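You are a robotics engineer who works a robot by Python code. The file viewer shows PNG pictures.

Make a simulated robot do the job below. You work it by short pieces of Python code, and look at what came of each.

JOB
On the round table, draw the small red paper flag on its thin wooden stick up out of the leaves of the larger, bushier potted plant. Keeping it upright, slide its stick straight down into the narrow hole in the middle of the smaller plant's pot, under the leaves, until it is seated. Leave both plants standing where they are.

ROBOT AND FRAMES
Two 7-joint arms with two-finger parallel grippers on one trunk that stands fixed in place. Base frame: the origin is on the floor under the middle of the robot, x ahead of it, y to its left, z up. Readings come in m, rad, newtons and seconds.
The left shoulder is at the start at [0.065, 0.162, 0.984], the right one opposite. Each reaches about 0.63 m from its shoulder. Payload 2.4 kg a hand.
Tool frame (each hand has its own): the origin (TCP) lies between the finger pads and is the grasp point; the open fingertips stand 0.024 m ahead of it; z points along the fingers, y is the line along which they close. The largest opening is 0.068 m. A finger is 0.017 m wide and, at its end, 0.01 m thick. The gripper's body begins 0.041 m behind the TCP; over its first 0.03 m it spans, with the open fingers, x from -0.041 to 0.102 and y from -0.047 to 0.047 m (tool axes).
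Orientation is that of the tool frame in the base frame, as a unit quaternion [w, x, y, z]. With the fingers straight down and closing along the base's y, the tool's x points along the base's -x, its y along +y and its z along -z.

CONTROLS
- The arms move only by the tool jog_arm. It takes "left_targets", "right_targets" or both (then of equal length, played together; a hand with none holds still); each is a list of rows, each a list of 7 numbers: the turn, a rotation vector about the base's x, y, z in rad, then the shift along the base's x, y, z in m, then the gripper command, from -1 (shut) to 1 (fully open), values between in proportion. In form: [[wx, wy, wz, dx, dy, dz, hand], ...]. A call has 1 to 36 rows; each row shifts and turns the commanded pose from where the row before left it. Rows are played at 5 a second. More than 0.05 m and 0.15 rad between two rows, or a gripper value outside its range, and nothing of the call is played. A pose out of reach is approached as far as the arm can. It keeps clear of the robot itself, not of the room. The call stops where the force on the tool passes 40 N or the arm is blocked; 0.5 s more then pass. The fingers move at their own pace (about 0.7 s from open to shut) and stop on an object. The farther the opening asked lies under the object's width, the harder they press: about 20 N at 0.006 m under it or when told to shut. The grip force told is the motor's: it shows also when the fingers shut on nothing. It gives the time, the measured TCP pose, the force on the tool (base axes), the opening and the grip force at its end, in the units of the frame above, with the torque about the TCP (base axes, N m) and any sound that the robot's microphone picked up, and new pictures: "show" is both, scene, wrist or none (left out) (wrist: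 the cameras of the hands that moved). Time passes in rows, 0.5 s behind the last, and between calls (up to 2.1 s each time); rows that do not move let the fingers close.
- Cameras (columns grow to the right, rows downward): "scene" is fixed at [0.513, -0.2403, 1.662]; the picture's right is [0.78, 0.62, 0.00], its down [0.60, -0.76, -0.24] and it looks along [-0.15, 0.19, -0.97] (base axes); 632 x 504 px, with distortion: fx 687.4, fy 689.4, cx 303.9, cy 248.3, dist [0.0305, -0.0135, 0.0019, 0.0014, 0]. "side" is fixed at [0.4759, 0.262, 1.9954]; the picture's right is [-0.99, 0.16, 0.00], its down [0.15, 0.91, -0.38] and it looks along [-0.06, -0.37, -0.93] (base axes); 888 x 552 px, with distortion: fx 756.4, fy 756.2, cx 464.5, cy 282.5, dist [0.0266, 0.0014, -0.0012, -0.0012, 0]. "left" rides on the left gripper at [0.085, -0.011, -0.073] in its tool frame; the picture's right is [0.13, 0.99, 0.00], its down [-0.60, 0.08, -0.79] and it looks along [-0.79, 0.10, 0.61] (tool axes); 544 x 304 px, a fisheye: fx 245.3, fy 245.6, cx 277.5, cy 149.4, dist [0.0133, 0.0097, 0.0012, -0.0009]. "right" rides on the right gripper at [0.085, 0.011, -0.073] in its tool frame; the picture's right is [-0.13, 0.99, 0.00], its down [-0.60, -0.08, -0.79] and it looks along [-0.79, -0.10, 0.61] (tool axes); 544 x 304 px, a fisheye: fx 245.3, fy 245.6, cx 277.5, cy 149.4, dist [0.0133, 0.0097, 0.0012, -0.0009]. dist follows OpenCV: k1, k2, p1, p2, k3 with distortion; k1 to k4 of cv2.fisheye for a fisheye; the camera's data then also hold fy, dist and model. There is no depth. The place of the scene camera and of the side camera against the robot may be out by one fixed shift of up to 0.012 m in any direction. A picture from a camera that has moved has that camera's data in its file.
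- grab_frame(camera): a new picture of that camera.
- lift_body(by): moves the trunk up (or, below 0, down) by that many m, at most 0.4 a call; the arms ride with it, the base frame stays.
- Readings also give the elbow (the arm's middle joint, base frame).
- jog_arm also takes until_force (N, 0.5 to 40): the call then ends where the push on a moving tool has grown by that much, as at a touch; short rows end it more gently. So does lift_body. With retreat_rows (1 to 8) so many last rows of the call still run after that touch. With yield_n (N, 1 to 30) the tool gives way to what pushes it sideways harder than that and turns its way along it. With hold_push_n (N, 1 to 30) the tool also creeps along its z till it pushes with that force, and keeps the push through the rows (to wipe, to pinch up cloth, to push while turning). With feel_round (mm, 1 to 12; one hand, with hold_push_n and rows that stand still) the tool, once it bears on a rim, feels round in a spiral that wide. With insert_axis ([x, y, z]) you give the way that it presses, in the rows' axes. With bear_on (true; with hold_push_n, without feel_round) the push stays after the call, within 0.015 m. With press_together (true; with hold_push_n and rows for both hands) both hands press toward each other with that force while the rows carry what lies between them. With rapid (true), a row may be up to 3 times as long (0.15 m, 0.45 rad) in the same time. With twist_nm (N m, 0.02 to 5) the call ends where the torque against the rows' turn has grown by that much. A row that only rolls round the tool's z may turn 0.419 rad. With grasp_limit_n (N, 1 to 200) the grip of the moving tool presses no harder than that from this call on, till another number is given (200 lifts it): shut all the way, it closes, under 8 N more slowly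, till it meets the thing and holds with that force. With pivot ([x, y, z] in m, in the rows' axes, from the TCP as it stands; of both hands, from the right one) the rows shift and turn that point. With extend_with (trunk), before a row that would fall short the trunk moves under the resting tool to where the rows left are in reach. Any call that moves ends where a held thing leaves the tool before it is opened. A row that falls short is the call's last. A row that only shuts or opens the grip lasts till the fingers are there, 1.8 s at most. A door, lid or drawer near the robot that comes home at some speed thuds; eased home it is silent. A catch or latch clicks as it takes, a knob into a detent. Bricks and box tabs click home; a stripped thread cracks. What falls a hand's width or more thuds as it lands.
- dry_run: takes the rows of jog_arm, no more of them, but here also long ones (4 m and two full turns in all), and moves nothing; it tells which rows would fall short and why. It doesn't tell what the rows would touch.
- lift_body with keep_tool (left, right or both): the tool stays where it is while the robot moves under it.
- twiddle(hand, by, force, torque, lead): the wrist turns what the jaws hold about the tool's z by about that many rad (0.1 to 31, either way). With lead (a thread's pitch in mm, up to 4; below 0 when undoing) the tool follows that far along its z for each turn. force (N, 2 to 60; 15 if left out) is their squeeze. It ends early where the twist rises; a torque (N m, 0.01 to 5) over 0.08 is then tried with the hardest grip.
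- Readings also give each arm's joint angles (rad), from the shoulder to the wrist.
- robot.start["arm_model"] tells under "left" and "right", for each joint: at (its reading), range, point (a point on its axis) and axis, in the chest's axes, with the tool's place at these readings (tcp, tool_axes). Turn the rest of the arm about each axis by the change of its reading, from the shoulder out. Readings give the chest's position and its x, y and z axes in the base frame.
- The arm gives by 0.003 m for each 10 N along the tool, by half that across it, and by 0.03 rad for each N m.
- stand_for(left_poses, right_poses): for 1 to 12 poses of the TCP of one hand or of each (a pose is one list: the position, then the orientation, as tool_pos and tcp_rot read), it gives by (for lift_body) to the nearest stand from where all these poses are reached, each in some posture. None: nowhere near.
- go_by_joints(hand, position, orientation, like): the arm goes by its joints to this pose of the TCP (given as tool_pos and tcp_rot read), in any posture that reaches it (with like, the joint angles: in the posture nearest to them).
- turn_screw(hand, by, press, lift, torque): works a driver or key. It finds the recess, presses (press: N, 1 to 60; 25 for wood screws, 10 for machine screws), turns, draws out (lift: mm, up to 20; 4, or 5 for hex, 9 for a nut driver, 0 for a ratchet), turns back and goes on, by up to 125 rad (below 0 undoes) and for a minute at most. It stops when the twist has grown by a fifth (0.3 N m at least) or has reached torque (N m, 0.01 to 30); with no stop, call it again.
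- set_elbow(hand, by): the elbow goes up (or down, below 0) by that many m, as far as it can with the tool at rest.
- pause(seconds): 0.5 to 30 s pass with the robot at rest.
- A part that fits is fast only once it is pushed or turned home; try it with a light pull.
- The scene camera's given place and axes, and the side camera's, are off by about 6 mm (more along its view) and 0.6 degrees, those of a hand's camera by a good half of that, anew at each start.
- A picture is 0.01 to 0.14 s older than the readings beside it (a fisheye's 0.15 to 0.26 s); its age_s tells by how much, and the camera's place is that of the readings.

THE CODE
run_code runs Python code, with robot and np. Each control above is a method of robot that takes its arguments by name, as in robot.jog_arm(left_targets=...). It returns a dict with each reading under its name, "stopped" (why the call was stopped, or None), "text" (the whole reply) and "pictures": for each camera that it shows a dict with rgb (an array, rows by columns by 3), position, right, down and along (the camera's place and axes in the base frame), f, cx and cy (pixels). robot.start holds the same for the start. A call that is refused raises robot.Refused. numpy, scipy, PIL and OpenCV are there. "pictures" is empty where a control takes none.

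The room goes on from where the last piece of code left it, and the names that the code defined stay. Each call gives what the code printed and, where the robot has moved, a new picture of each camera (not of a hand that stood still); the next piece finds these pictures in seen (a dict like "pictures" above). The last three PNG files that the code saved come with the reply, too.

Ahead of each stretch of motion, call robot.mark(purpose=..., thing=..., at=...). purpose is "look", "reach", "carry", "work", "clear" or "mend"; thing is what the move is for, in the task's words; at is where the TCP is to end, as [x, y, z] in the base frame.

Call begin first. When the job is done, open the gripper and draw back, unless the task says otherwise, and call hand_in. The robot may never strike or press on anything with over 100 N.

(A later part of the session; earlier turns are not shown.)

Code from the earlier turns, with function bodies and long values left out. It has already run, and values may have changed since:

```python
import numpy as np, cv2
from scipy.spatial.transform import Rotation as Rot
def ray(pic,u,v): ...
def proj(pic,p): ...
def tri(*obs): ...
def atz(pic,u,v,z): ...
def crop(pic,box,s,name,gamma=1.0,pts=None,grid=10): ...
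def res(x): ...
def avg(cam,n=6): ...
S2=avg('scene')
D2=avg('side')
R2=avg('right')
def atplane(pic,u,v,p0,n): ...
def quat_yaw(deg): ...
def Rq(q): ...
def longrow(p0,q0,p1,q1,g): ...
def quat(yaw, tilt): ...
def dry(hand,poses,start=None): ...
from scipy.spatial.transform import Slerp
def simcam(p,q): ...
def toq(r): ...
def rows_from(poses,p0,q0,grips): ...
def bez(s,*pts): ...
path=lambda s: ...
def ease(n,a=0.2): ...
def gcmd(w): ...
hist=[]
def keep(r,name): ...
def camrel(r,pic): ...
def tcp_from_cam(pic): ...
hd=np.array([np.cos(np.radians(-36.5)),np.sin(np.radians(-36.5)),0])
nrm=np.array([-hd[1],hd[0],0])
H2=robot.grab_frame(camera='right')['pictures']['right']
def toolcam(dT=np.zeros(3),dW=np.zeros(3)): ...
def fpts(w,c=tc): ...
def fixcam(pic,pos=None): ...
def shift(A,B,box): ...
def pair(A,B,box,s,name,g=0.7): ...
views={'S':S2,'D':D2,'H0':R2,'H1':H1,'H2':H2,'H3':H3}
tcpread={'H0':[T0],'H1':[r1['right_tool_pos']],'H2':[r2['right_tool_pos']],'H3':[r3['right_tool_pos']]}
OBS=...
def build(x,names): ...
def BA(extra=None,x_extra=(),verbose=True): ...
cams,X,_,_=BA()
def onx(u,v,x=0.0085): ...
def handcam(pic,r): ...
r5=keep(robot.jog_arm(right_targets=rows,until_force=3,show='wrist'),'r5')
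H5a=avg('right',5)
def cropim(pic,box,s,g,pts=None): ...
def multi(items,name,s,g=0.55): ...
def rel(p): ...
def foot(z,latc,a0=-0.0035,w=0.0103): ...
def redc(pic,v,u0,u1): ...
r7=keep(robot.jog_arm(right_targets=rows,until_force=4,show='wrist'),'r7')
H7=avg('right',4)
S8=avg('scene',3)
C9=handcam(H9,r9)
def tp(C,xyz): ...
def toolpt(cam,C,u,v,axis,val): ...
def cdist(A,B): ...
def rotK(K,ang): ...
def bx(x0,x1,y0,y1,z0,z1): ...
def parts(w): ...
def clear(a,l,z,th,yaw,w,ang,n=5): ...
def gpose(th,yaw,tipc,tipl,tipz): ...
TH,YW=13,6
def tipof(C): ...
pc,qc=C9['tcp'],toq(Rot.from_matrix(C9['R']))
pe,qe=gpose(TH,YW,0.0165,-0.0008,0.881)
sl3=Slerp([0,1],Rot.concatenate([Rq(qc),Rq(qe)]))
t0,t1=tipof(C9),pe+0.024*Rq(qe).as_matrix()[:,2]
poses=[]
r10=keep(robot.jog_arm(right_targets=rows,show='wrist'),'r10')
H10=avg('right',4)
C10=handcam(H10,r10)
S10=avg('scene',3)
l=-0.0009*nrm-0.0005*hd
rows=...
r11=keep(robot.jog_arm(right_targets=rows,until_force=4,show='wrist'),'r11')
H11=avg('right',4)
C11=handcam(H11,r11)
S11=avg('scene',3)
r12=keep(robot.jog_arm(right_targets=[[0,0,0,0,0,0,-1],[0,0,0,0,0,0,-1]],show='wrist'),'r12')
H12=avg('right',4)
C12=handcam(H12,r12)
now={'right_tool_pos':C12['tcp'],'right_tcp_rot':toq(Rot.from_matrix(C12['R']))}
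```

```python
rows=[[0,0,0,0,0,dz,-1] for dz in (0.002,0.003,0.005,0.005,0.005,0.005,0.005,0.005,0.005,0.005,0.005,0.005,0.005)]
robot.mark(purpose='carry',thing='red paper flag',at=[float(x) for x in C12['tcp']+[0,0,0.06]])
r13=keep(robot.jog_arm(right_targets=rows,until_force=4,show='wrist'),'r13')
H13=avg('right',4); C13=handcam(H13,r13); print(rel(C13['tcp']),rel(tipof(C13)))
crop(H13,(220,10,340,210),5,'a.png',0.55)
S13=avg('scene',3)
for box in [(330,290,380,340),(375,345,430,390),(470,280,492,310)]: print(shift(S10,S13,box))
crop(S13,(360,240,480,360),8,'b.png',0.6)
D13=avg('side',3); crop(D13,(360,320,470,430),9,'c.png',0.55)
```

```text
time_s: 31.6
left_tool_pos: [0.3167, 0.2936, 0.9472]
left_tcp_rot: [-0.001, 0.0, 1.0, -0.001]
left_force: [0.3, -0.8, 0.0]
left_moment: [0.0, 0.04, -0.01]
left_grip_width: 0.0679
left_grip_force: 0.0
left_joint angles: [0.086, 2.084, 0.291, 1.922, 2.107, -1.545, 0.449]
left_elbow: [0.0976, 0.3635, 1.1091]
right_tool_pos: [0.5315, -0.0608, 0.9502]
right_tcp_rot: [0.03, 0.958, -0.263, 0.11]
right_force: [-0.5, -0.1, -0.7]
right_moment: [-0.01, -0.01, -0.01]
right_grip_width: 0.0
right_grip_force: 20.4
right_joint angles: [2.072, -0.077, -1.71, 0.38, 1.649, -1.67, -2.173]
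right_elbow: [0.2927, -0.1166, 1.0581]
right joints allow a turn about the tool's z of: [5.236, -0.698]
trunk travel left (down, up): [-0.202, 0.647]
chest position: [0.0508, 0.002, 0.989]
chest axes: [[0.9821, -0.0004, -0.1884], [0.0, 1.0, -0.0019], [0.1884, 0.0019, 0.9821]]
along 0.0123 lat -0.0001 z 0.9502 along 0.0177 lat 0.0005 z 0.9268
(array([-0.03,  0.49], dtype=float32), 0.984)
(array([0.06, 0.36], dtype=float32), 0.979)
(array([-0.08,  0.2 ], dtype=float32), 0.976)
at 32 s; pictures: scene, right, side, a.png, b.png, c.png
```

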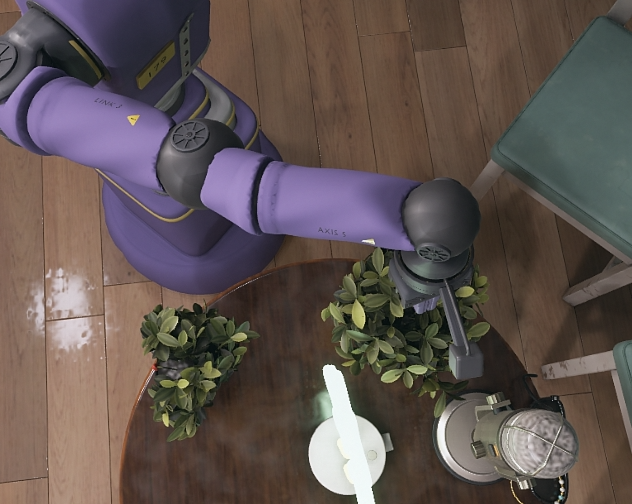

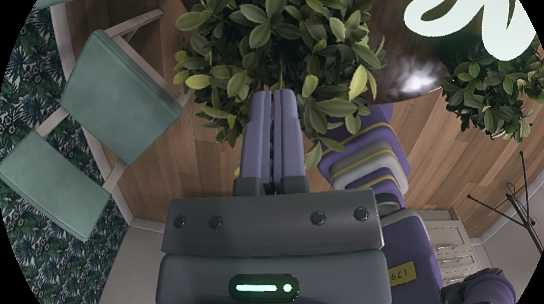

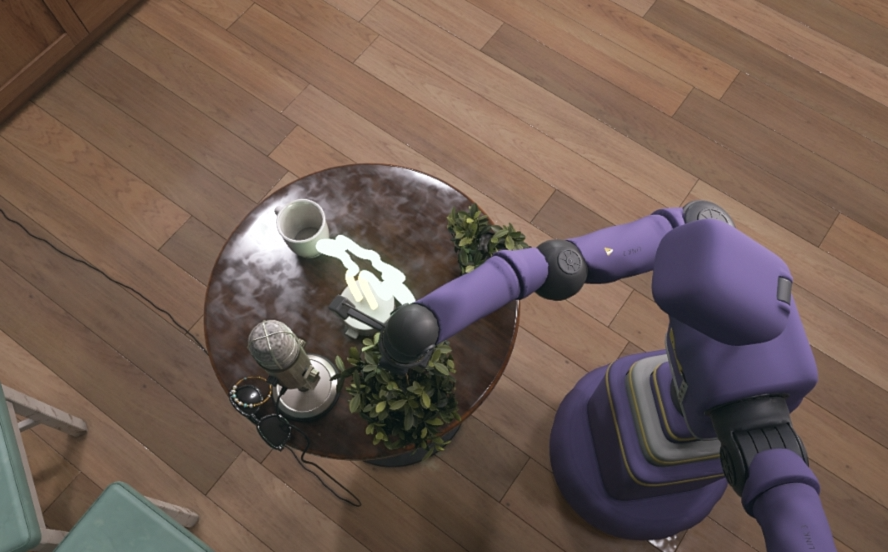

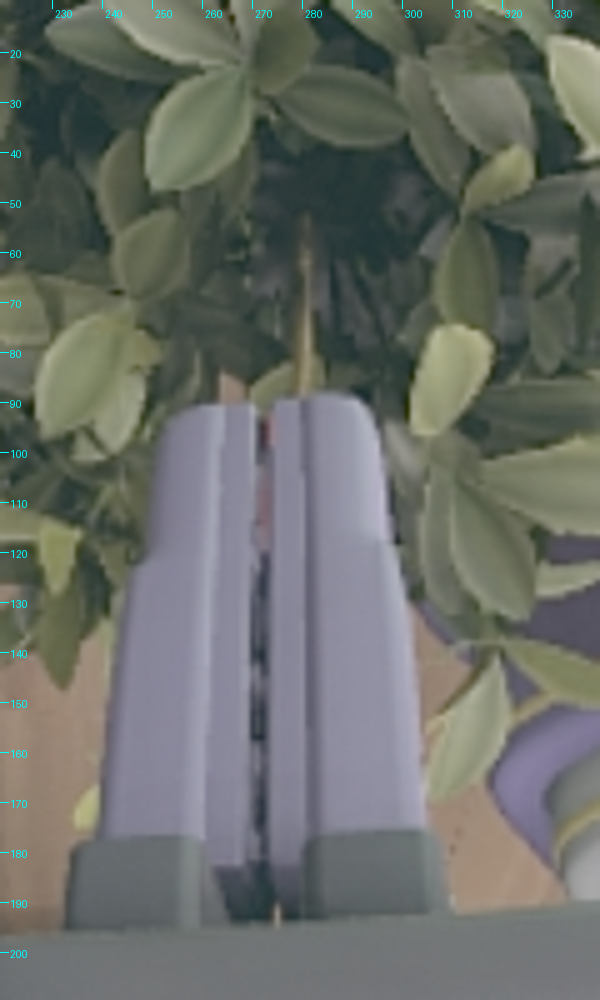

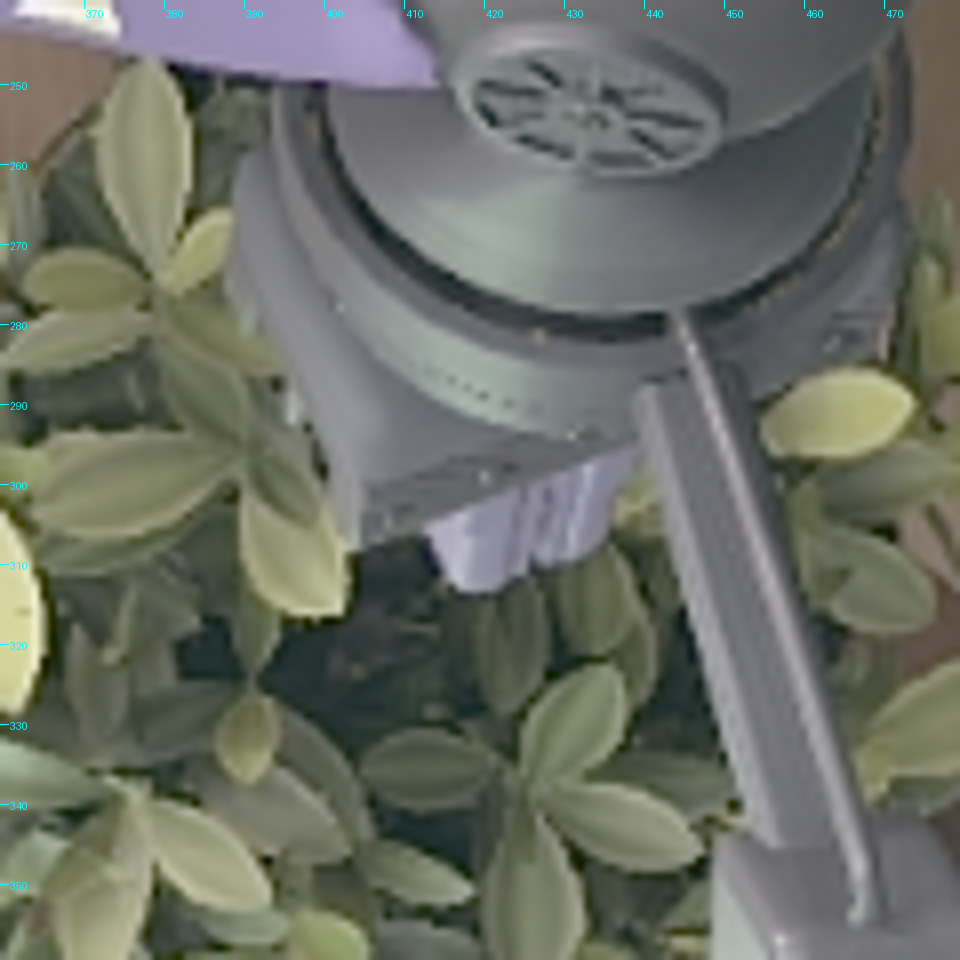

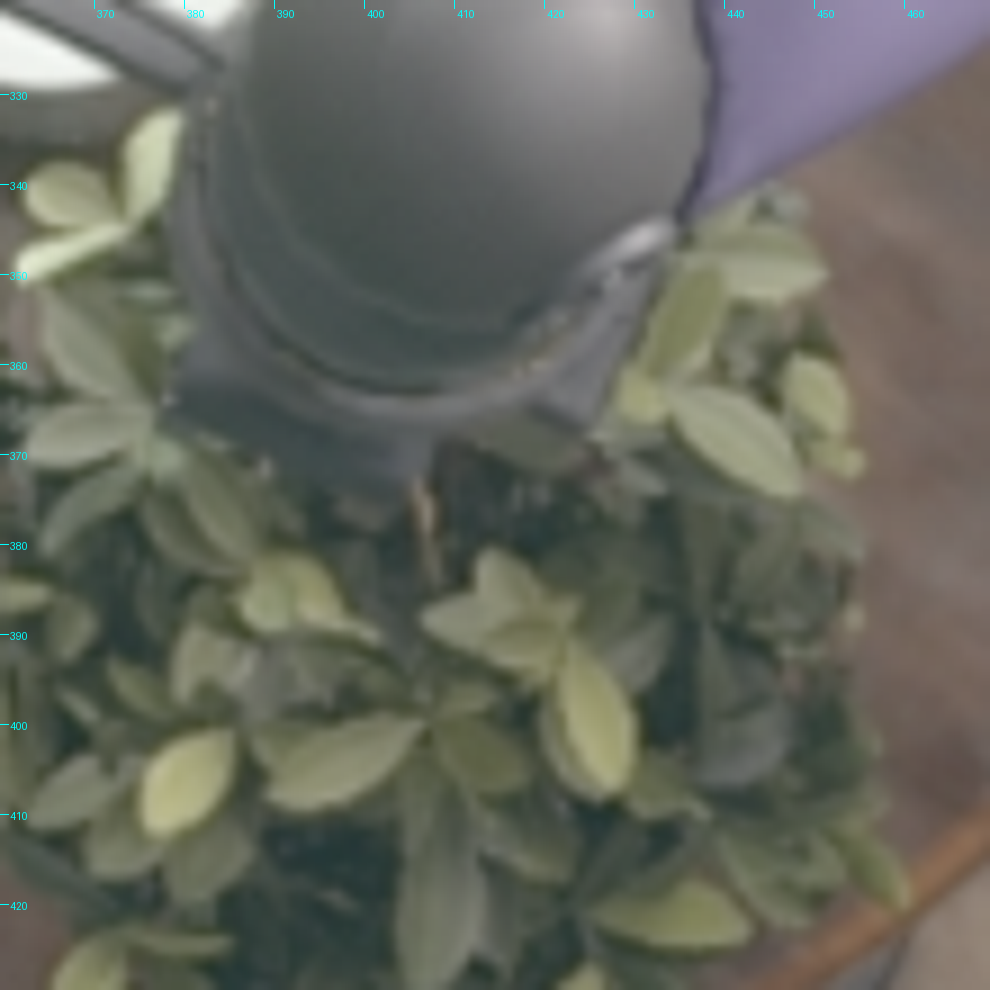

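```python
stick_tool=C12['R'].T@(X['top']+(-0.001)*nrm-C12['tcp']); up_tool=C12['R'].T@np.array([0,0,1.]); print(stick_tool,up_tool)
def stickpt(C,L): return C['tcp']+C['R']@(stick_tool-up_tool*L)
for L in (0.06,0.08,0.1,0.12,0.14,0.16,0.18,0.2): print(L,stickpt(C13,L),proj(C13,stickpt(C13,L)).round(1),proj(cams['D'],stickpt(C13,L)).round(1),proj(C12,stickpt(C12,L)).round(1))
H13=avg('right',8)
multi([(H13,(255,30,305,100)),(H12,(255,30,305,100)),(H10,(255,30,305,100))],'a.png',11,0.4)
```

```text
[-0.0139 -0.0007  0.0116] [ 0.2262 -0.0038 -0.9741]
0.06 [ 0.5225 -0.0553  0.8758] [279.1  88.5] [405.2 371.8] [279.1  88.5]
0.08 [ 0.5225 -0.0553  0.8558] [279.7  78. ] [406.3 375.2] [279.6  78. ]
0.1 [ 0.5225 -0.0553  0.8358] [280.1  69.2] [407.3 378.4] [280.1  69.2]
0.12 [ 0.5225 -0.0553  0.8158] [280.5  61.8] [408.2 381.6] [280.5  61.8]
0.14 [ 0.5225 -0.0554  0.7958] [280.8  55.4] [409.2 384.7] [280.8  55.4]
0.16 [ 0.5225 -0.0554  0.7758] [281.1  50. ] [410.1 387.7] [281.1  50. ]
0.18 [ 0.5224 -0.0554  0.7558] [281.4  45.2] [411.  390.6] [281.4  45.2]
0.2 [ 0.5224 -0.0554  0.7358] [281.6  41. ] [411.8 393.4] [281.6  41. ]
at 32 s; pictures: a.png
```

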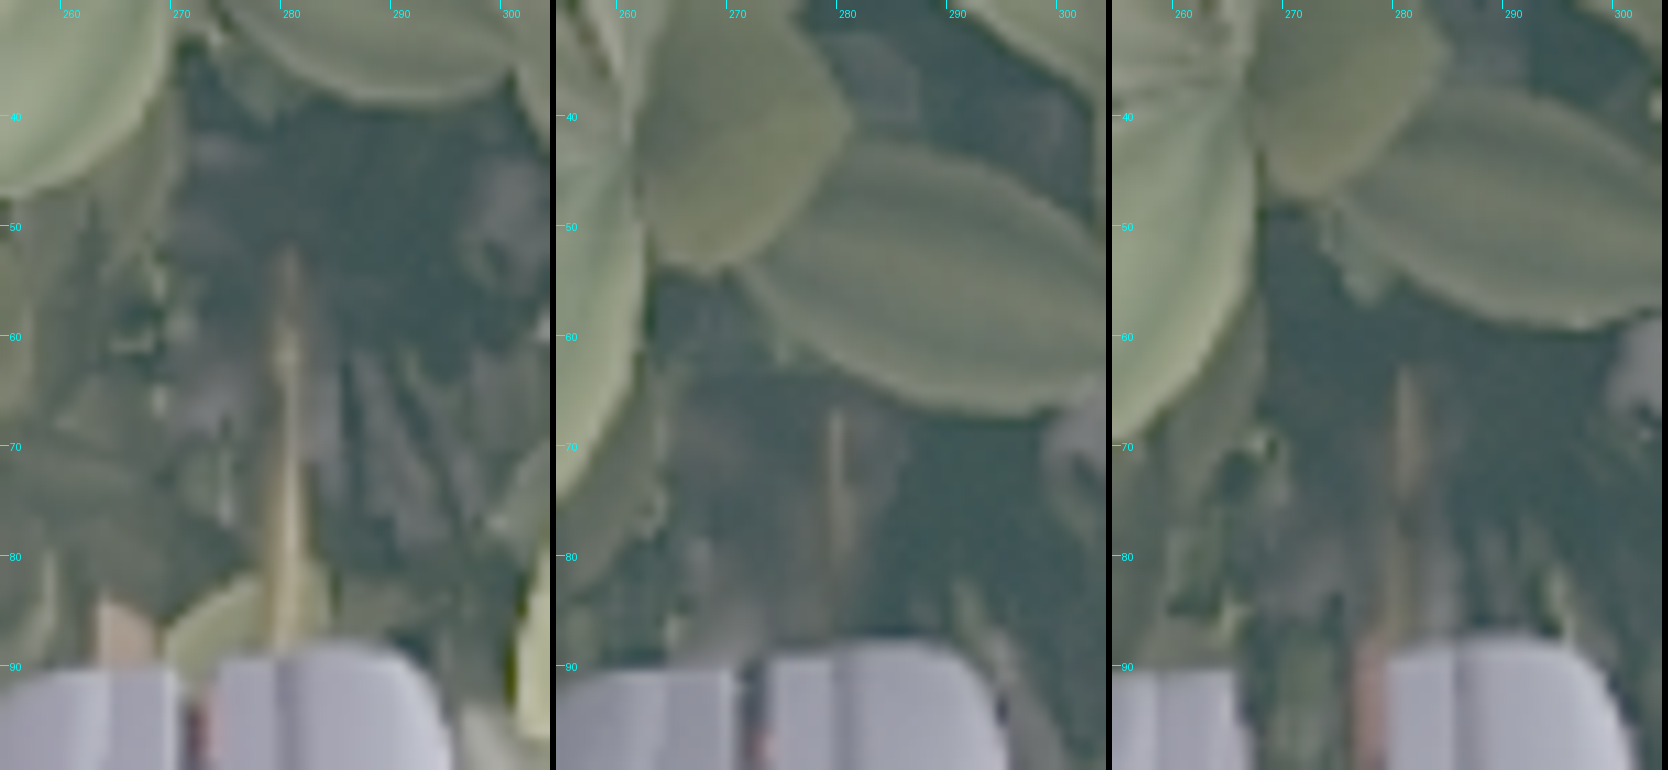

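```python
multi([(H2,(438,8,518,78)),(H5a,(448,14,528,84))],'a.png',10,0.45)
multi([(H7,(448,25,544,105)),(H13,(435,20,531,100))],'b.png',9,0.45)
```

```text
at 32 s; pictures: a.png, b.png
```

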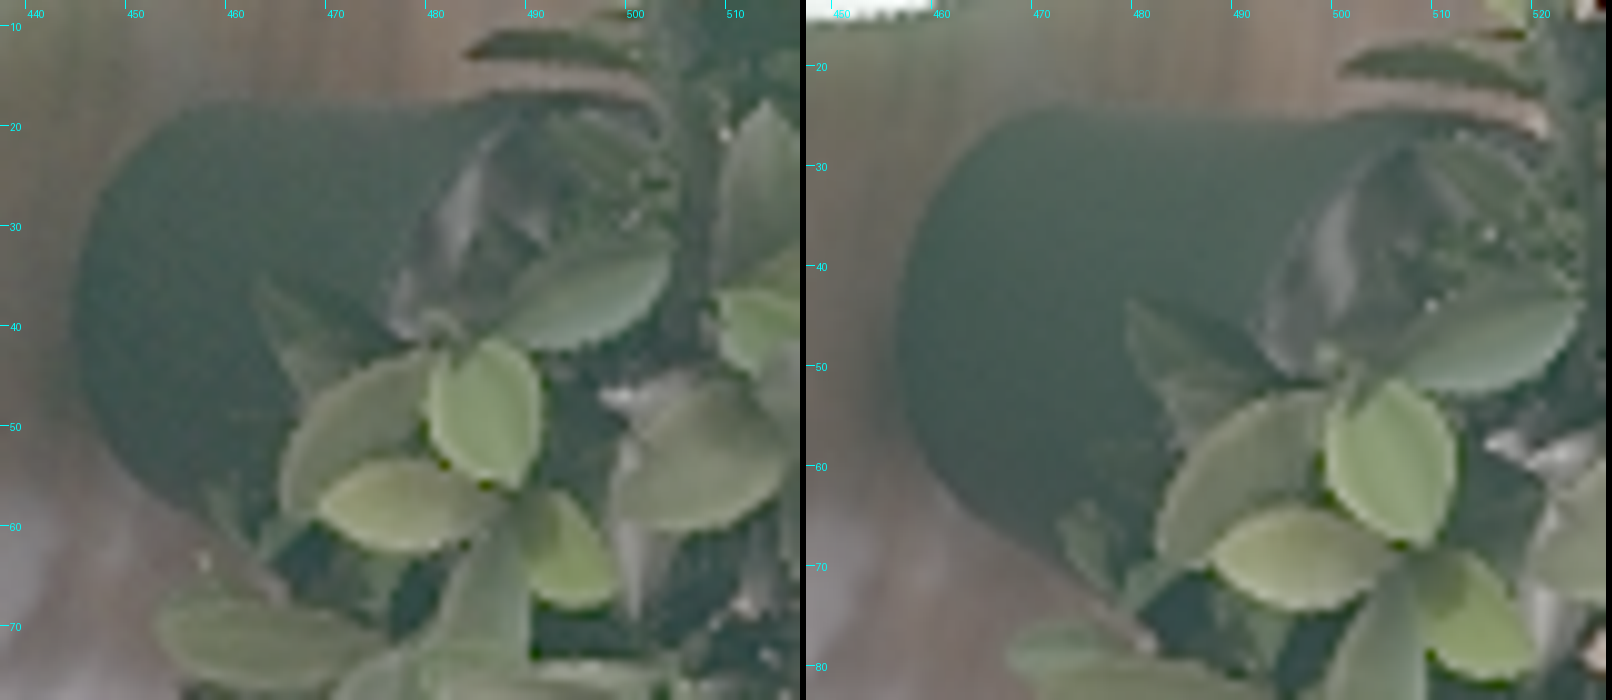

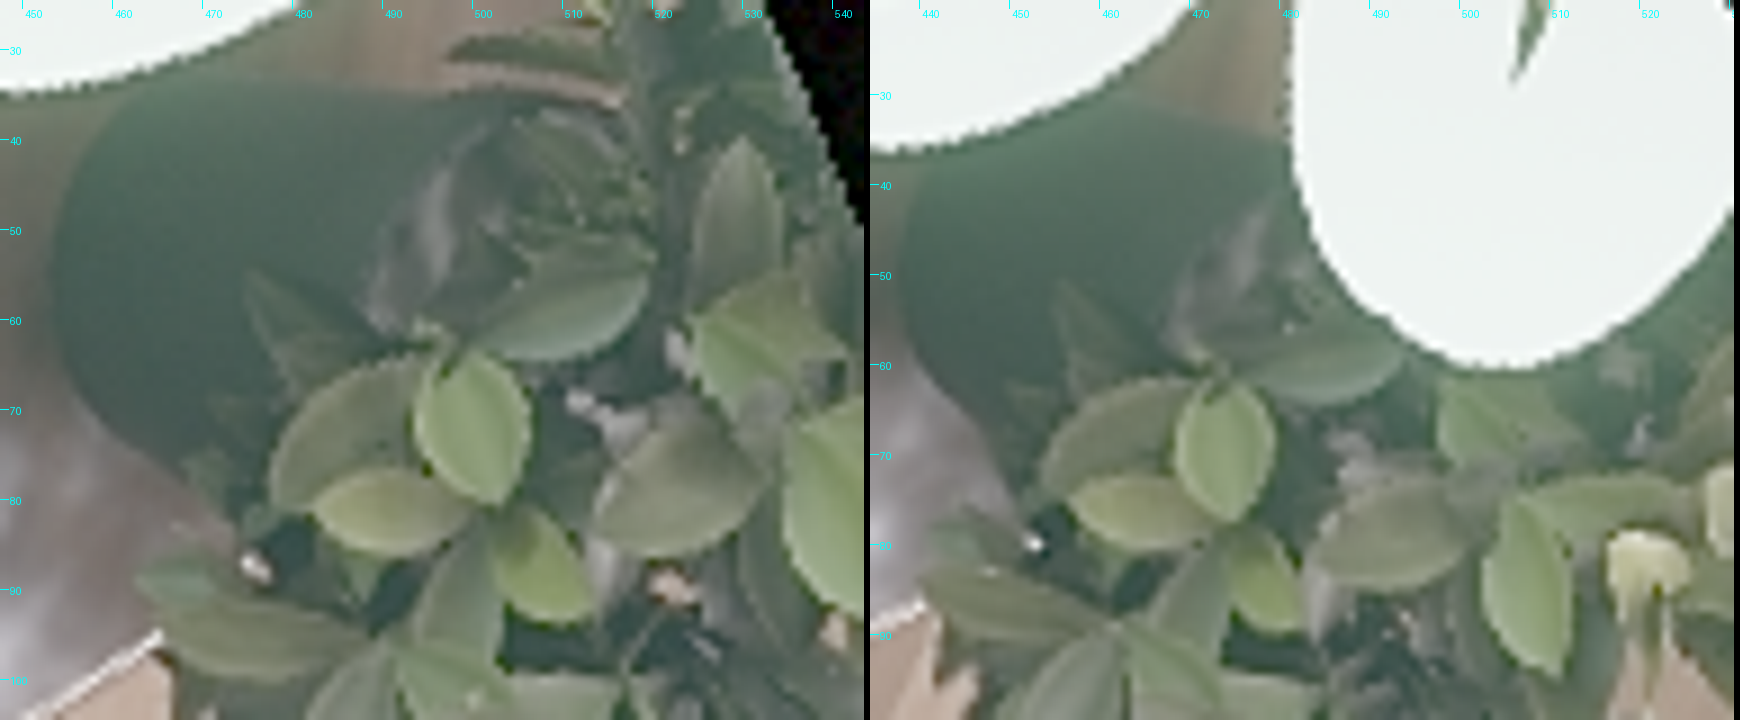

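```python
SIL={'H2':[(456,18),(450,22.5),(446.3,30),(444.7,40),(446,49),(450,54.5),(456,59),(463,65),(465,17.8),(475,18),(482,17.6),(490,16.3),(497,16.8),(502,18)],
'H5':[(468,24.3),(462,28.5),(458,37),(456.5,48),(458,57),(463,64.5),(471,70),(479,76),(480,24.8),(490,25.3),(498,25.2),(507,24.6),(515,25.4),(520,27)],
'H7':[(466,33.5),(459,38),(454.5,47),(453,57),(455,66),(460,73.5),(468,79.5),(480,34),(492,35),(503,34.6),(511,35.4),(516,37)],
'H13':[(438.3,42),(437.7,50),(440,59),(446,67),(464,31.5),(478,35)],
'S':[(156,359),(155.5,373)],'D':[(483,231.7),(491,233)],'H0':[(213,41),(213.5,33),(215.5,27),(222,18.5)]}
views.update({'H5':H5a,'H7':H7,'H13':H13}); tcpread.update({'H5':[r5['right_tool_pos']],'H7':[r7['right_tool_pos']],'H13':[r13['right_tool_pos']]})
OBS['sm_j']=dict(H2=(488.5,56),H5=(507,67),H7=(502,80.5),H13=(474.5,77.5))
OBS['sm_y']=dict(H2=(469.3,57.5),H5=(488,68.5),H7=(482,80.5),H13=(457,76))
del OBS['smallB']['D']; del OBS['gtip']['D']; del OBS['y2tip']['H1']
zz=np.linspace(0,1,21)
def silres(cam,u,v,x):
    cx,cy,z0,r0,z1,r1=x[:6]
    o,d=ray(cam,u,v); z=z0+(z1-z0)*zz; r=r0+(r1-r0)*zz
    t=(z-o[2])/d[2]; px=o[0]+t*d[0]-cx; py=o[1]+t*d[1]-cy; rho=np.hypot(px,py)
    n=np.stack([px/rho,py/rho],1); k=np.abs(d[2])/np.sqrt(d[2]**2+(n@d[:2])**2)
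    i=np.argmin(rho-r); return (rho-r)[i]*k[i]/t[i]*cam['f']
def extra(c,x):
    return np.r_[[silres(c[k],u,v,x)/0.5 for k,L in SIL.items() for u,v in L],(x[2]-0.688)/0.005]
cams,X2,pot,sd=BA(extra,[0.36,-0.275,0.688,0.034,0.77,0.043])
print(pot,sd)
for k,L in SIL.items(): print(k,np.round([silres(cams[k],u,v,pot) for u,v in L],1))
def circ(x,top=True,n=60):
    a=np.linspace(0,2*np.pi,n,endpoint=False); r,z=(x[5],x[4]) if top else (x[3],x[2])
    return np.stack([x[0]+r*np.cos(a),x[1]+r*np.sin(a),np.full(n,z)],1)
def ov(cam): return [proj(cam,p) for p in np.vstack([circ(pot),[[pot[0],pot[1],z] for z in (pot[4]-0.01,pot[4])]])]
multi([(S2,(135,295,265,445),ov(cams['S']))],'a.png',8,0.55)
multi([(D2,(440,195,540,300),ov(cams['D']))],'b.png',10,0.55)
print({k:X2[k] for k in ('top','redbud','smallA','smallB','sm_j','sm_y')})
```

```text
cams [[-0.0059  0.0047 -0.0175]
 [ 0.0006 -0.0033  0.0042]
 [ 0.0026  0.     -0.002 ]
 [-0.0017  0.0008  0.0079]
 [ 0.0011  0.0008 -0.0001]
 [-0.0066 -0.0071 -0.0031]]
[ 0.3633 -0.2782  0.6995  0.0316  0.7797  0.0425] [0.001  0.0013 0.0028 0.0005 0.0026 0.0004]
H2 [ 1.1  0.7 -0.2 -0.3  0.1 -0.3 -0.4  0.3  0.4 -0.2 -0.   0.8  0.3 -0. ]
H5 [ 0.9  0.7 -0.2 -0.5 -0.2  0.3  0.  -0.  -0.3 -0.7 -0.6  0.1 -0.3 -0.2]
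H7 [ 0.2  0.3 -0.4 -0.4 -0.3  0.6  0.2 -0.3 -0.6  0.4  0.2  0.2]
H13 [ 0.8 -0.  -0.4  0.  -0.5 -0.5]
S [ 1.8 -0.1]
D [-0.4 -0.1]
H0 [ 0.3 -0.3 -0.2 -0.1]
{'top': array([ 0.519 , -0.0552,  0.8797]), 'redbud': array([ 0.3286, -0.3016,  0.7903]), 'smallA': array([ 0.3975, -0.2121,  0.8724]), 'smallB': array([ 0.3769, -0.2905,  0.8433]), 'sm_j': array([ 0.4056, -0.2267,  0.8339]), 'sm_y': array([ 0.4117, -0.2103,  0.8236])}
at 32 s; pictures: a.png, b.png
```

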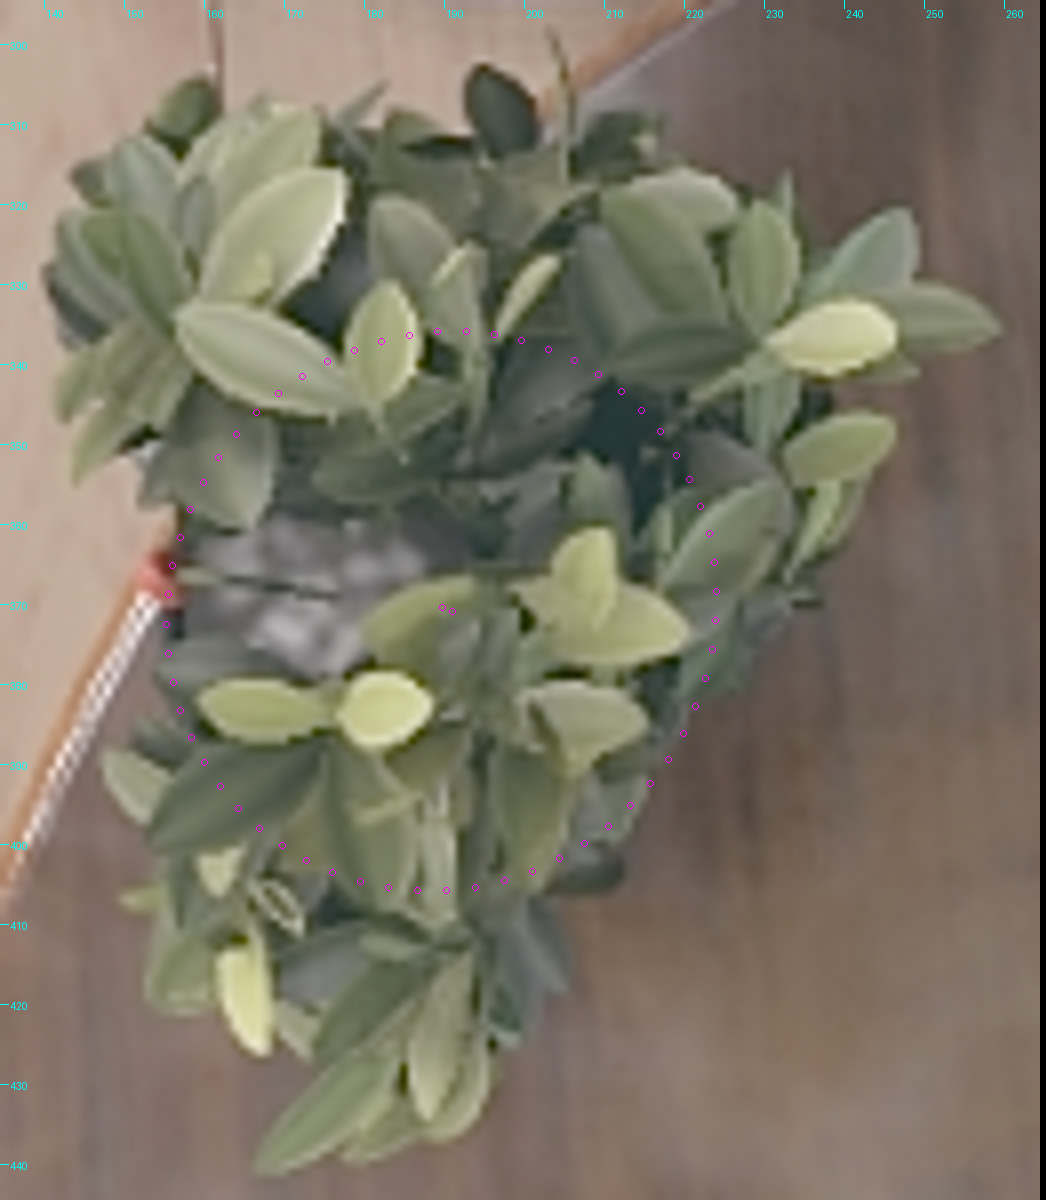

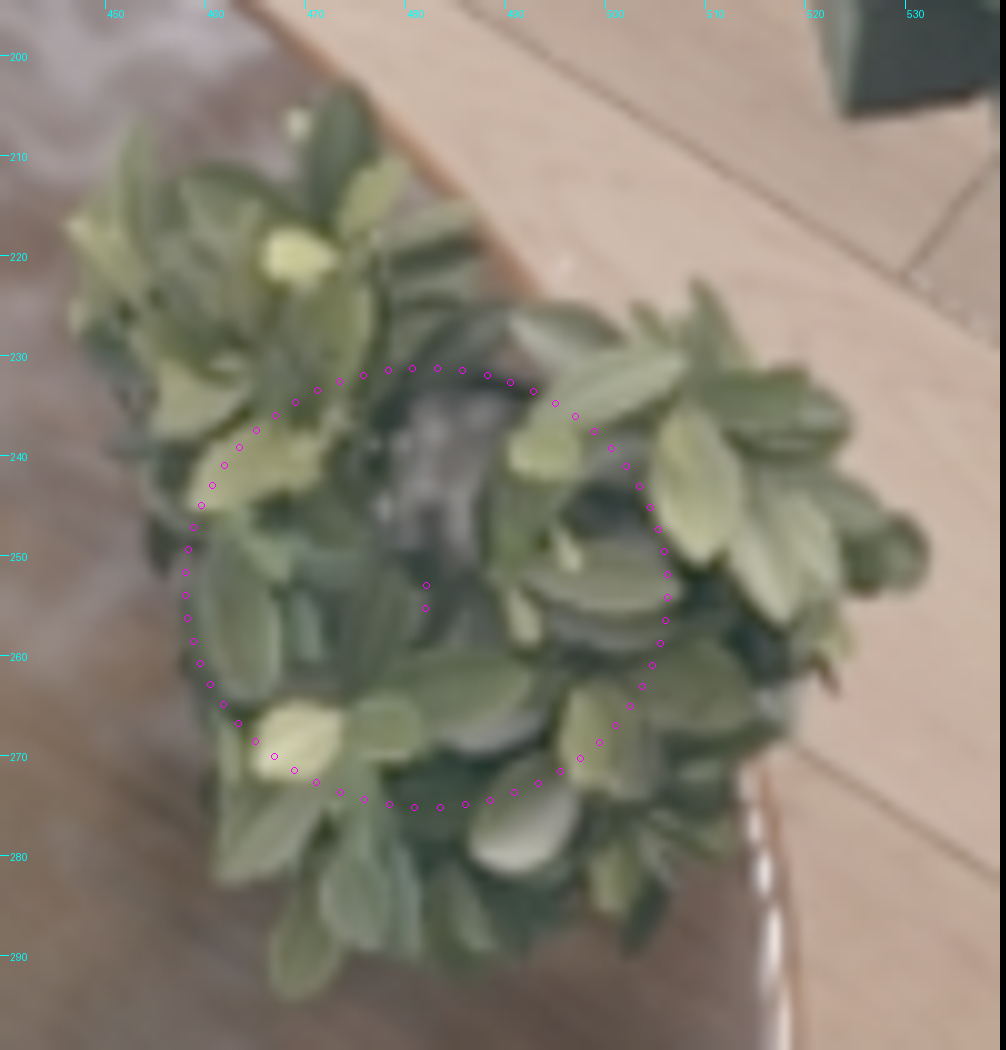

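```python
LEN=0.153
R13=Rot.from_matrix(C13['R']); now={'right_tool_pos':C13['tcp'],'right_tcp_rot':toq(R13)}
tip_tool=stick_tool-up_tool*LEN; print(tip_tool)
Rup=Rot.from_matrix(C12['R'])   # orientation with the stick upright, heading -30.5
def ori(h,lean=0,ldir=150):
    ax=np.array([-np.sin(np.radians(ldir)),np.cos(np.radians(ldir)),0])
    return Rot.from_rotvec(ax*np.radians(lean))*Rot.from_euler('z',h+30.5,degrees=True)*Rup
def bytip(tip,R): return (np.array(tip,float)-R.apply(tip_tool),toq(R))
tip0=C13['tcp']+R13.apply(tip_tool); print(tip0)
for lean in (6,9,12):
    R=ori(-30.5,lean); u=R.apply(up_tool); piv=np.r_[tip0[:2],0.84]
    out=[]
    for zt in (0.80,0.83,0.86,0.89,0.92,0.94):
        out.append('ok' if 'every' in dry('right',[bytip(piv+u*(0.79-0.84)/u[2],R),bytip(piv+u*(zt-0.84)/u[2],R)],now) else 'no')
    print(lean,out)
R=ori(-30.5,9); u=R.apply(up_tool); piv=np.r_[tip0[:2],0.84]
pre_=[bytip(piv+u*(0.79-0.84)/u[2],R),bytip(piv+u*(0.88-0.84)/u[2],R)]
for h in (20,0,-30,-60,-90,-123):
    print(h,dry('right',pre_+[bytip([0.45,-0.1,0.90],ori(-30,5)),bytip([0.363,-0.278,0.91],ori(h)),bytip([0.363,-0.278,0.72],ori(h))],now)[:200])
    print('   ',robot.stand_for(right_poses=[[*bytip([0.363,-0.278,z],ori(h))[0],*toq(ori(h))] for z in (0.92,0.82,0.72)])['text'])
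```

```text
[-0.0485 -0.0001  0.1606]
[ 0.5225 -0.0554  0.7828]
6 ['ok', 'ok', 'ok', 'no', 'no', 'no']
9 ['ok', 'ok', 'ok', 'ok', 'no', 'no']
12 ['ok', 'ok', 'ok', 'ok', 'ok', 'no']
20 every row is in reach
    by: 0.1
0 every row is in reach
    by: 0.1
-30 every row is in reach
    by: 0.1
-60 every row is in reach
    by: 0.1
-90 every row is in reach
    by: 0.1
-123 every row is in reach
    by: 0.1
at 32 s; pictures: scene, side
```

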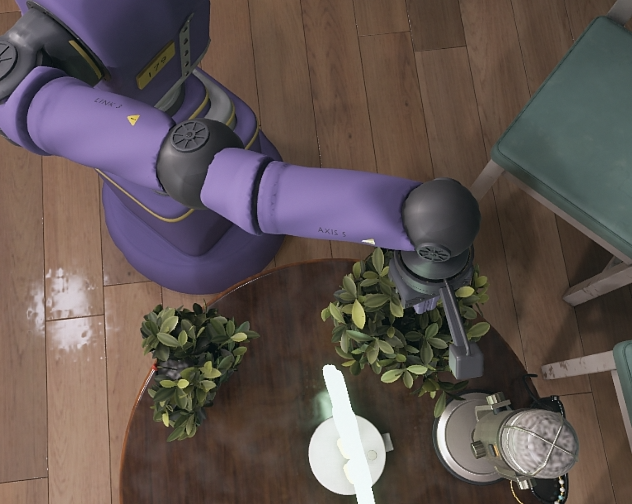

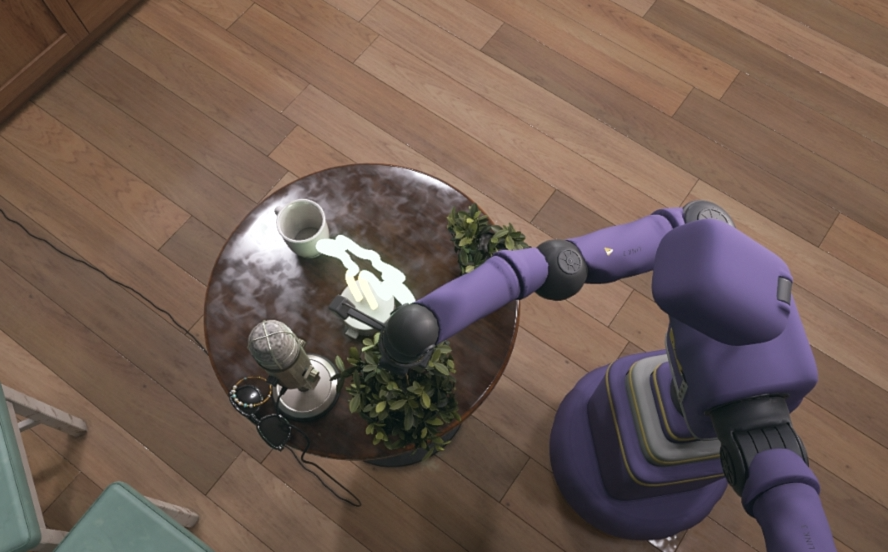

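```python
ss=ease(10,0.2)
poses=[bytip(tip0+[0,0,0.057*s],ori(-30.5,8*s,152)) for s in ss]
rows=rows_from(poses,C13['tcp'],toq(R13),[-1]*len(poses))
print(robot.dry_run(right_targets=rows)['text'])
robot.mark(purpose='carry',thing='red paper flag',at=[float(x) for x in poses[-1][0]+[0,0,0.1]])
r14=robot.jog_arm(right_targets=rows,until_force=4,show='wrist'); hist.append(('r14',r14))
print(r14['stopped'],r14['right_tool_pos'],poses[-1][0],r14['right_force'],r14['right_joint angles'])
H14=r14['pictures']['right']
if not r14['stopped']:
    r15=keep(robot.lift_body(by=0.10),'r15')
    H15=avg('right',4); C15=handcam(H15,r15); print(C15['tcp']+C15['R']@tip_tool)
    multi([(H13,(240,20,320,130)),(H14,(240,20,320,130)),(H15,(240,20,320,130))],'a.png',7,0.5)
    S15=avg('scene',3);D15=avg('side',3)
    for box in [(330,290,380,340),(375,345,430,390),(470,280,492,310)]: print(shift(S13,S15,box))
```

```text
every row is in reach
None [0.5084, -0.0503, 1.0054] [ 0.5108 -0.0506  1.0071] [0.4, 0.2, 0.3] [2.225, 0.047, -1.677, 0.763, 1.607, -1.717, -1.939]
time_s: 36.9
left_tool_pos: [0.3176, 0.2932, 1.0465]
left_tcp_rot: [-0.002, 0.0, 1.0, -0.001]
left_force: [0.0, -0.4, -0.4]
left_moment: [-0.03, -0.01, 0.03]
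left_grip_width: 0.0679
left_grip_force: 0.0
left_joint angles: [-0.101, 2.128, 0.363, 1.838, 2.121, -1.522, 0.419]
left_elbow: [0.1025, 0.3608, 1.211]
right_tool_pos: [0.5114, -0.0509, 1.1066]
right_tcp_rot: [0.045, 0.948, -0.258, 0.179]
right_force: [0.3, 0.2, 0.3]
right_moment: [0.03, 0.01, -0.01]
right_grip_width: 0.0
right_grip_force: 19.9
right_joint angles: [2.039, -0.183, -1.124, 0.283, 0.986, -1.785, -2.227]
right_elbow: [0.2615, -0.0963, 1.1767]
trunk travel left (down, up): [-0.302, 0.547]
chest position: [0.0342, 0.0023, 1.0873]
chest axes: [[0.9928, -0.0003, -0.1196], [0.0, 1.0, -0.002], [0.1196, 0.002, 0.9928]]
[ 0.5227 -0.0557  0.9388]
(array([-0.01, -0.  ], dtype=float32), 0.998)
(array([-0.02,  0.01], dtype=float32), 0.997)
(array([-0.59, -0.24], dtype=float32), 0.598)
at 37 s; pictures: scene, right, left, side, a.png
```

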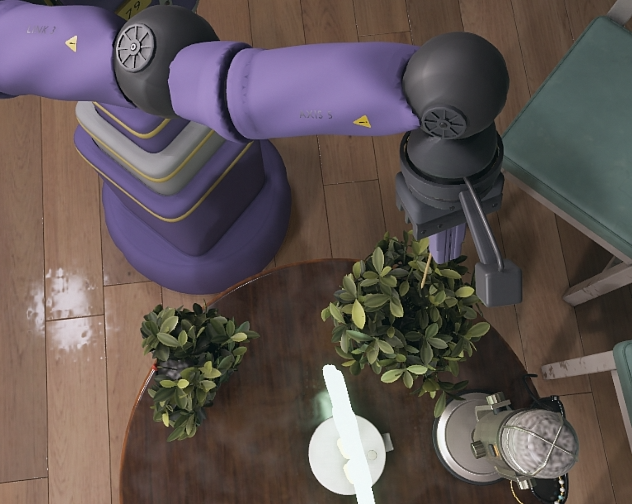

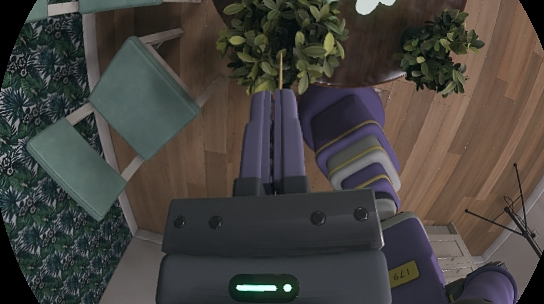

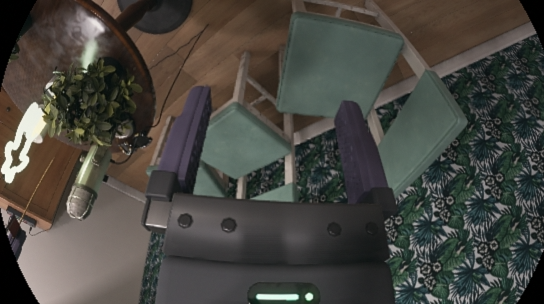

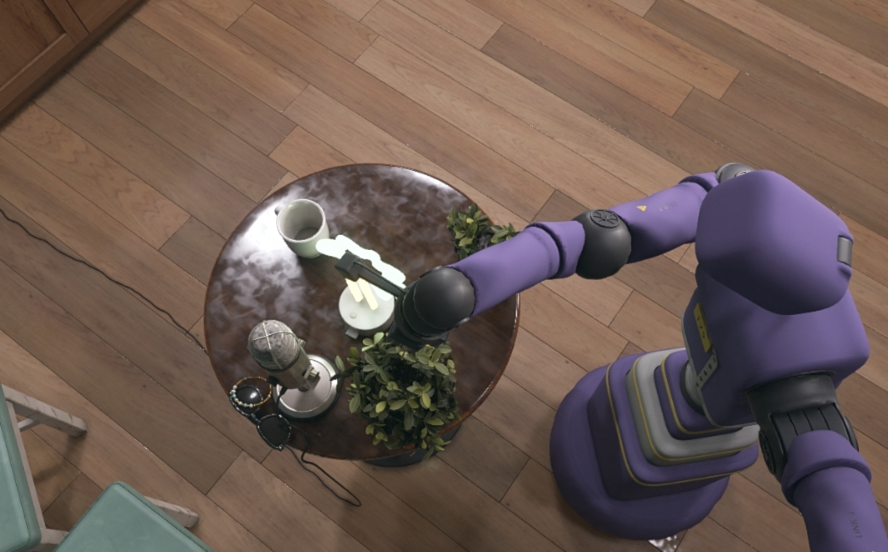

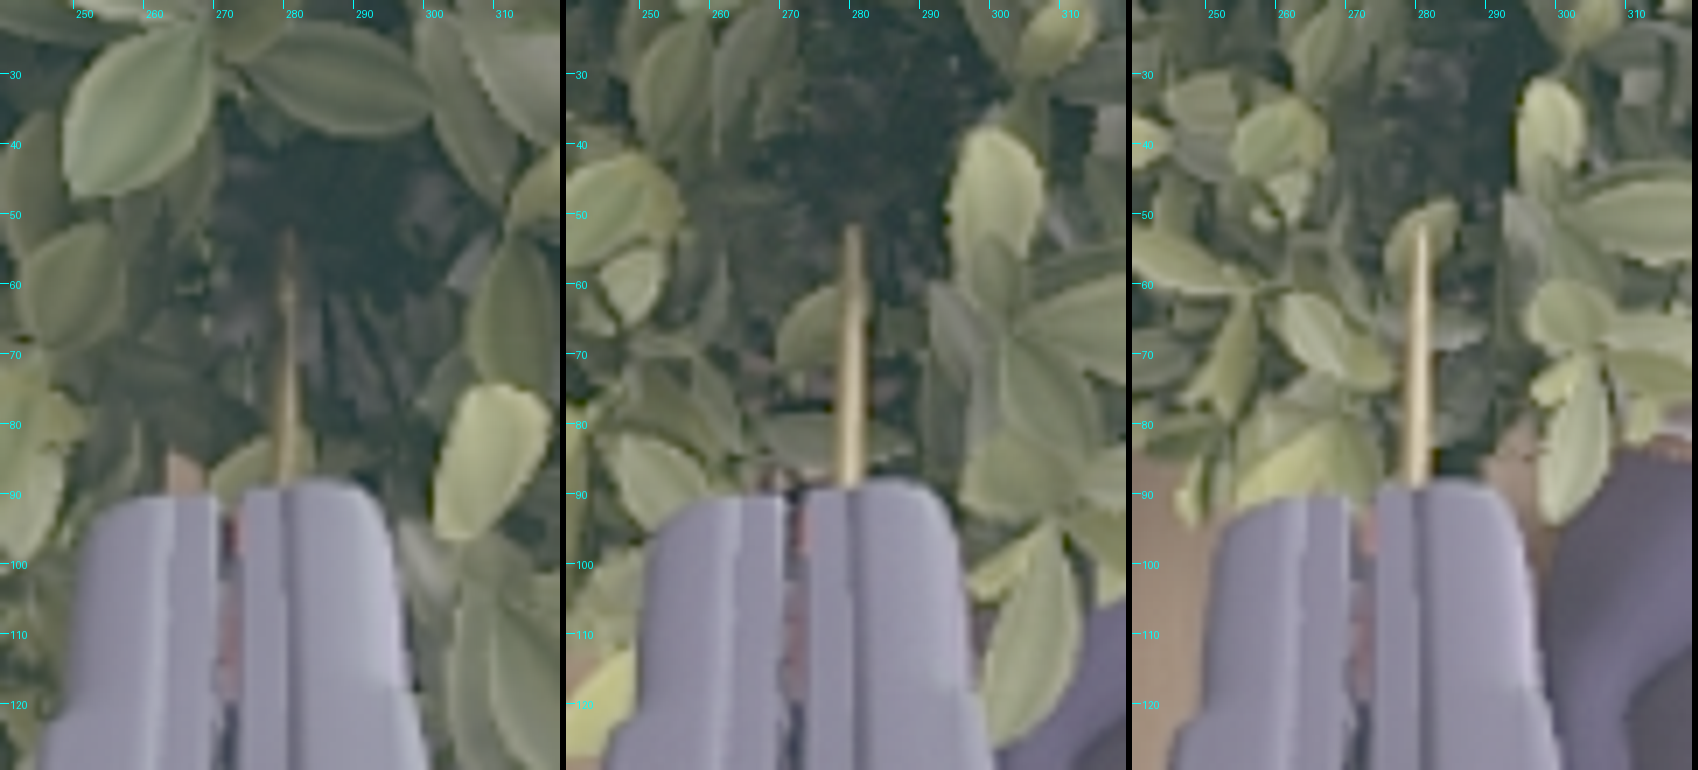

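```python
L15=avg('left',5); S15=avg('scene',5); D15=avg('side',5)
multi([(S15,(400,230,470,300)),(D15,(385,330,455,400))],'a.png',11,0.55)
multi([(L15,(0,130,80,260))],'b.png',9,0.55)
def recam(base,pic):
    c=dict(base); c['rgb']=pic['rgb']; return c
tipw=C15['tcp']+C15['R']@tip_tool
print(proj(cams['S'],tipw),proj(cams['D'],tipw),proj(L15,tipw),proj(L15,stickpt(C15,0.025)),proj(cams['S'],stickpt(C15,0.05)))
```

```text
[421.7584 288.2389] [400.3522 361.4011] [ 55.6835 151.4627] [ 21.0415 216.8669] [434.356  252.8563]
at 37 s; pictures: a.png, b.png
```

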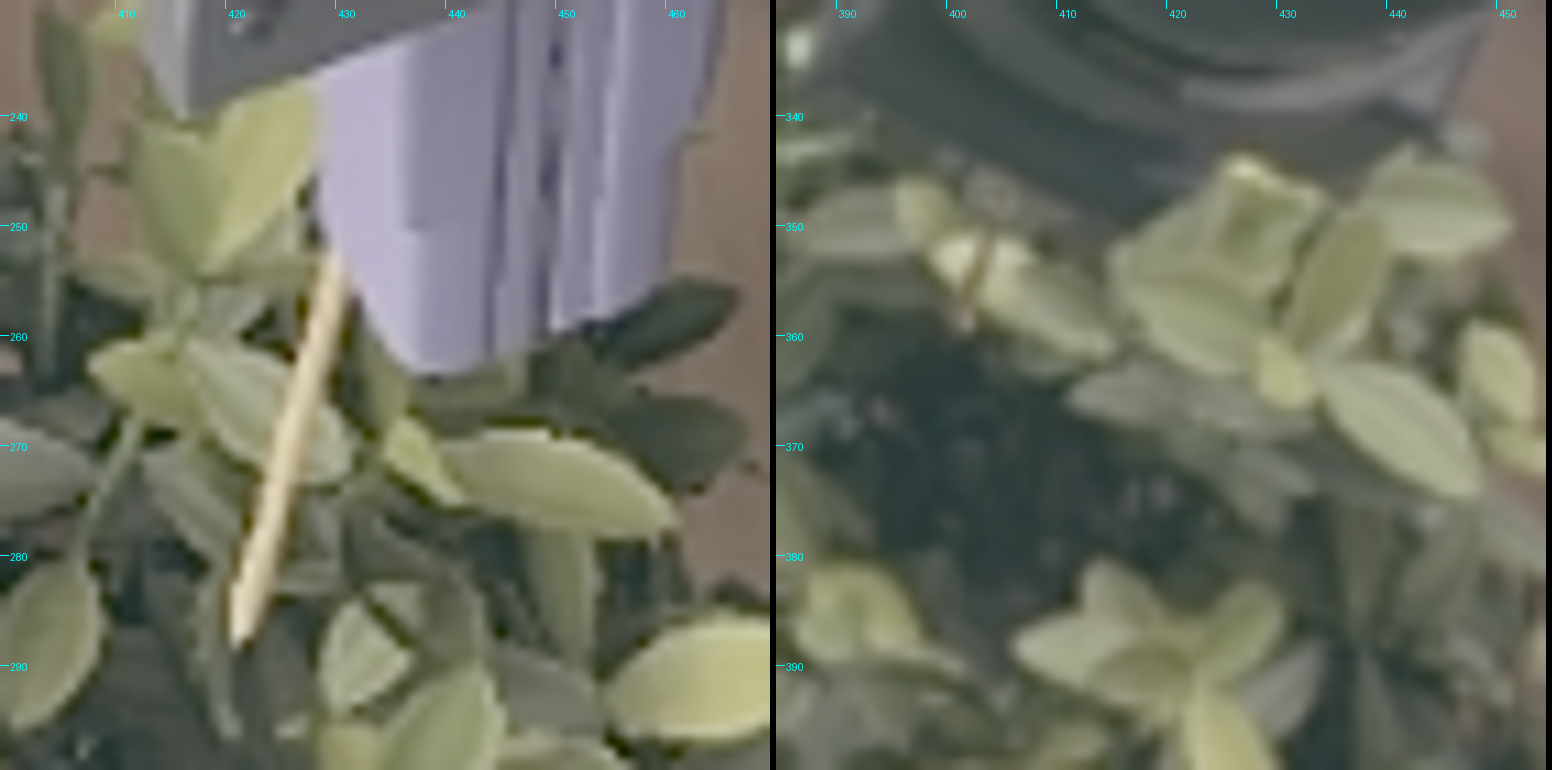

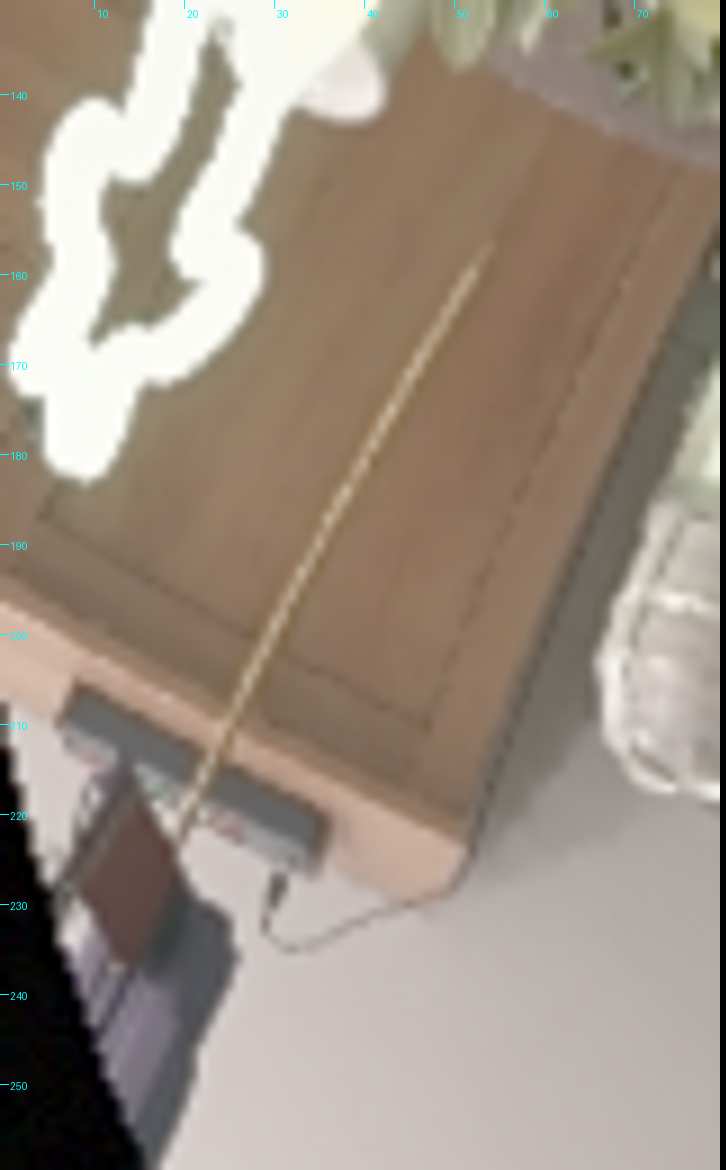

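```python
H15=avg('right',8); C15=handcam(H15,r15)
axis=[[pot[0],pot[1],z] for z in (0.77,0.80,0.83,0.86,0.89)]
multi([(H15,(395,0,495,100),[proj(C15,p) for p in axis])],'a.png',11,0.55)
multi([(S15,(135,295,265,445),[proj(cams['S'],p) for p in axis])],'b.png',8,0.6)
multi([(H2,(440,0,544,130),[proj(cams['H2'],p) for p in axis]),(R2,(195,0,310,115),[proj(cams['H0'],p) for p in axis])],'c.png',7.5,0.55)
```

```text
at 37 s; pictures: a.png, b.png, c.png
```

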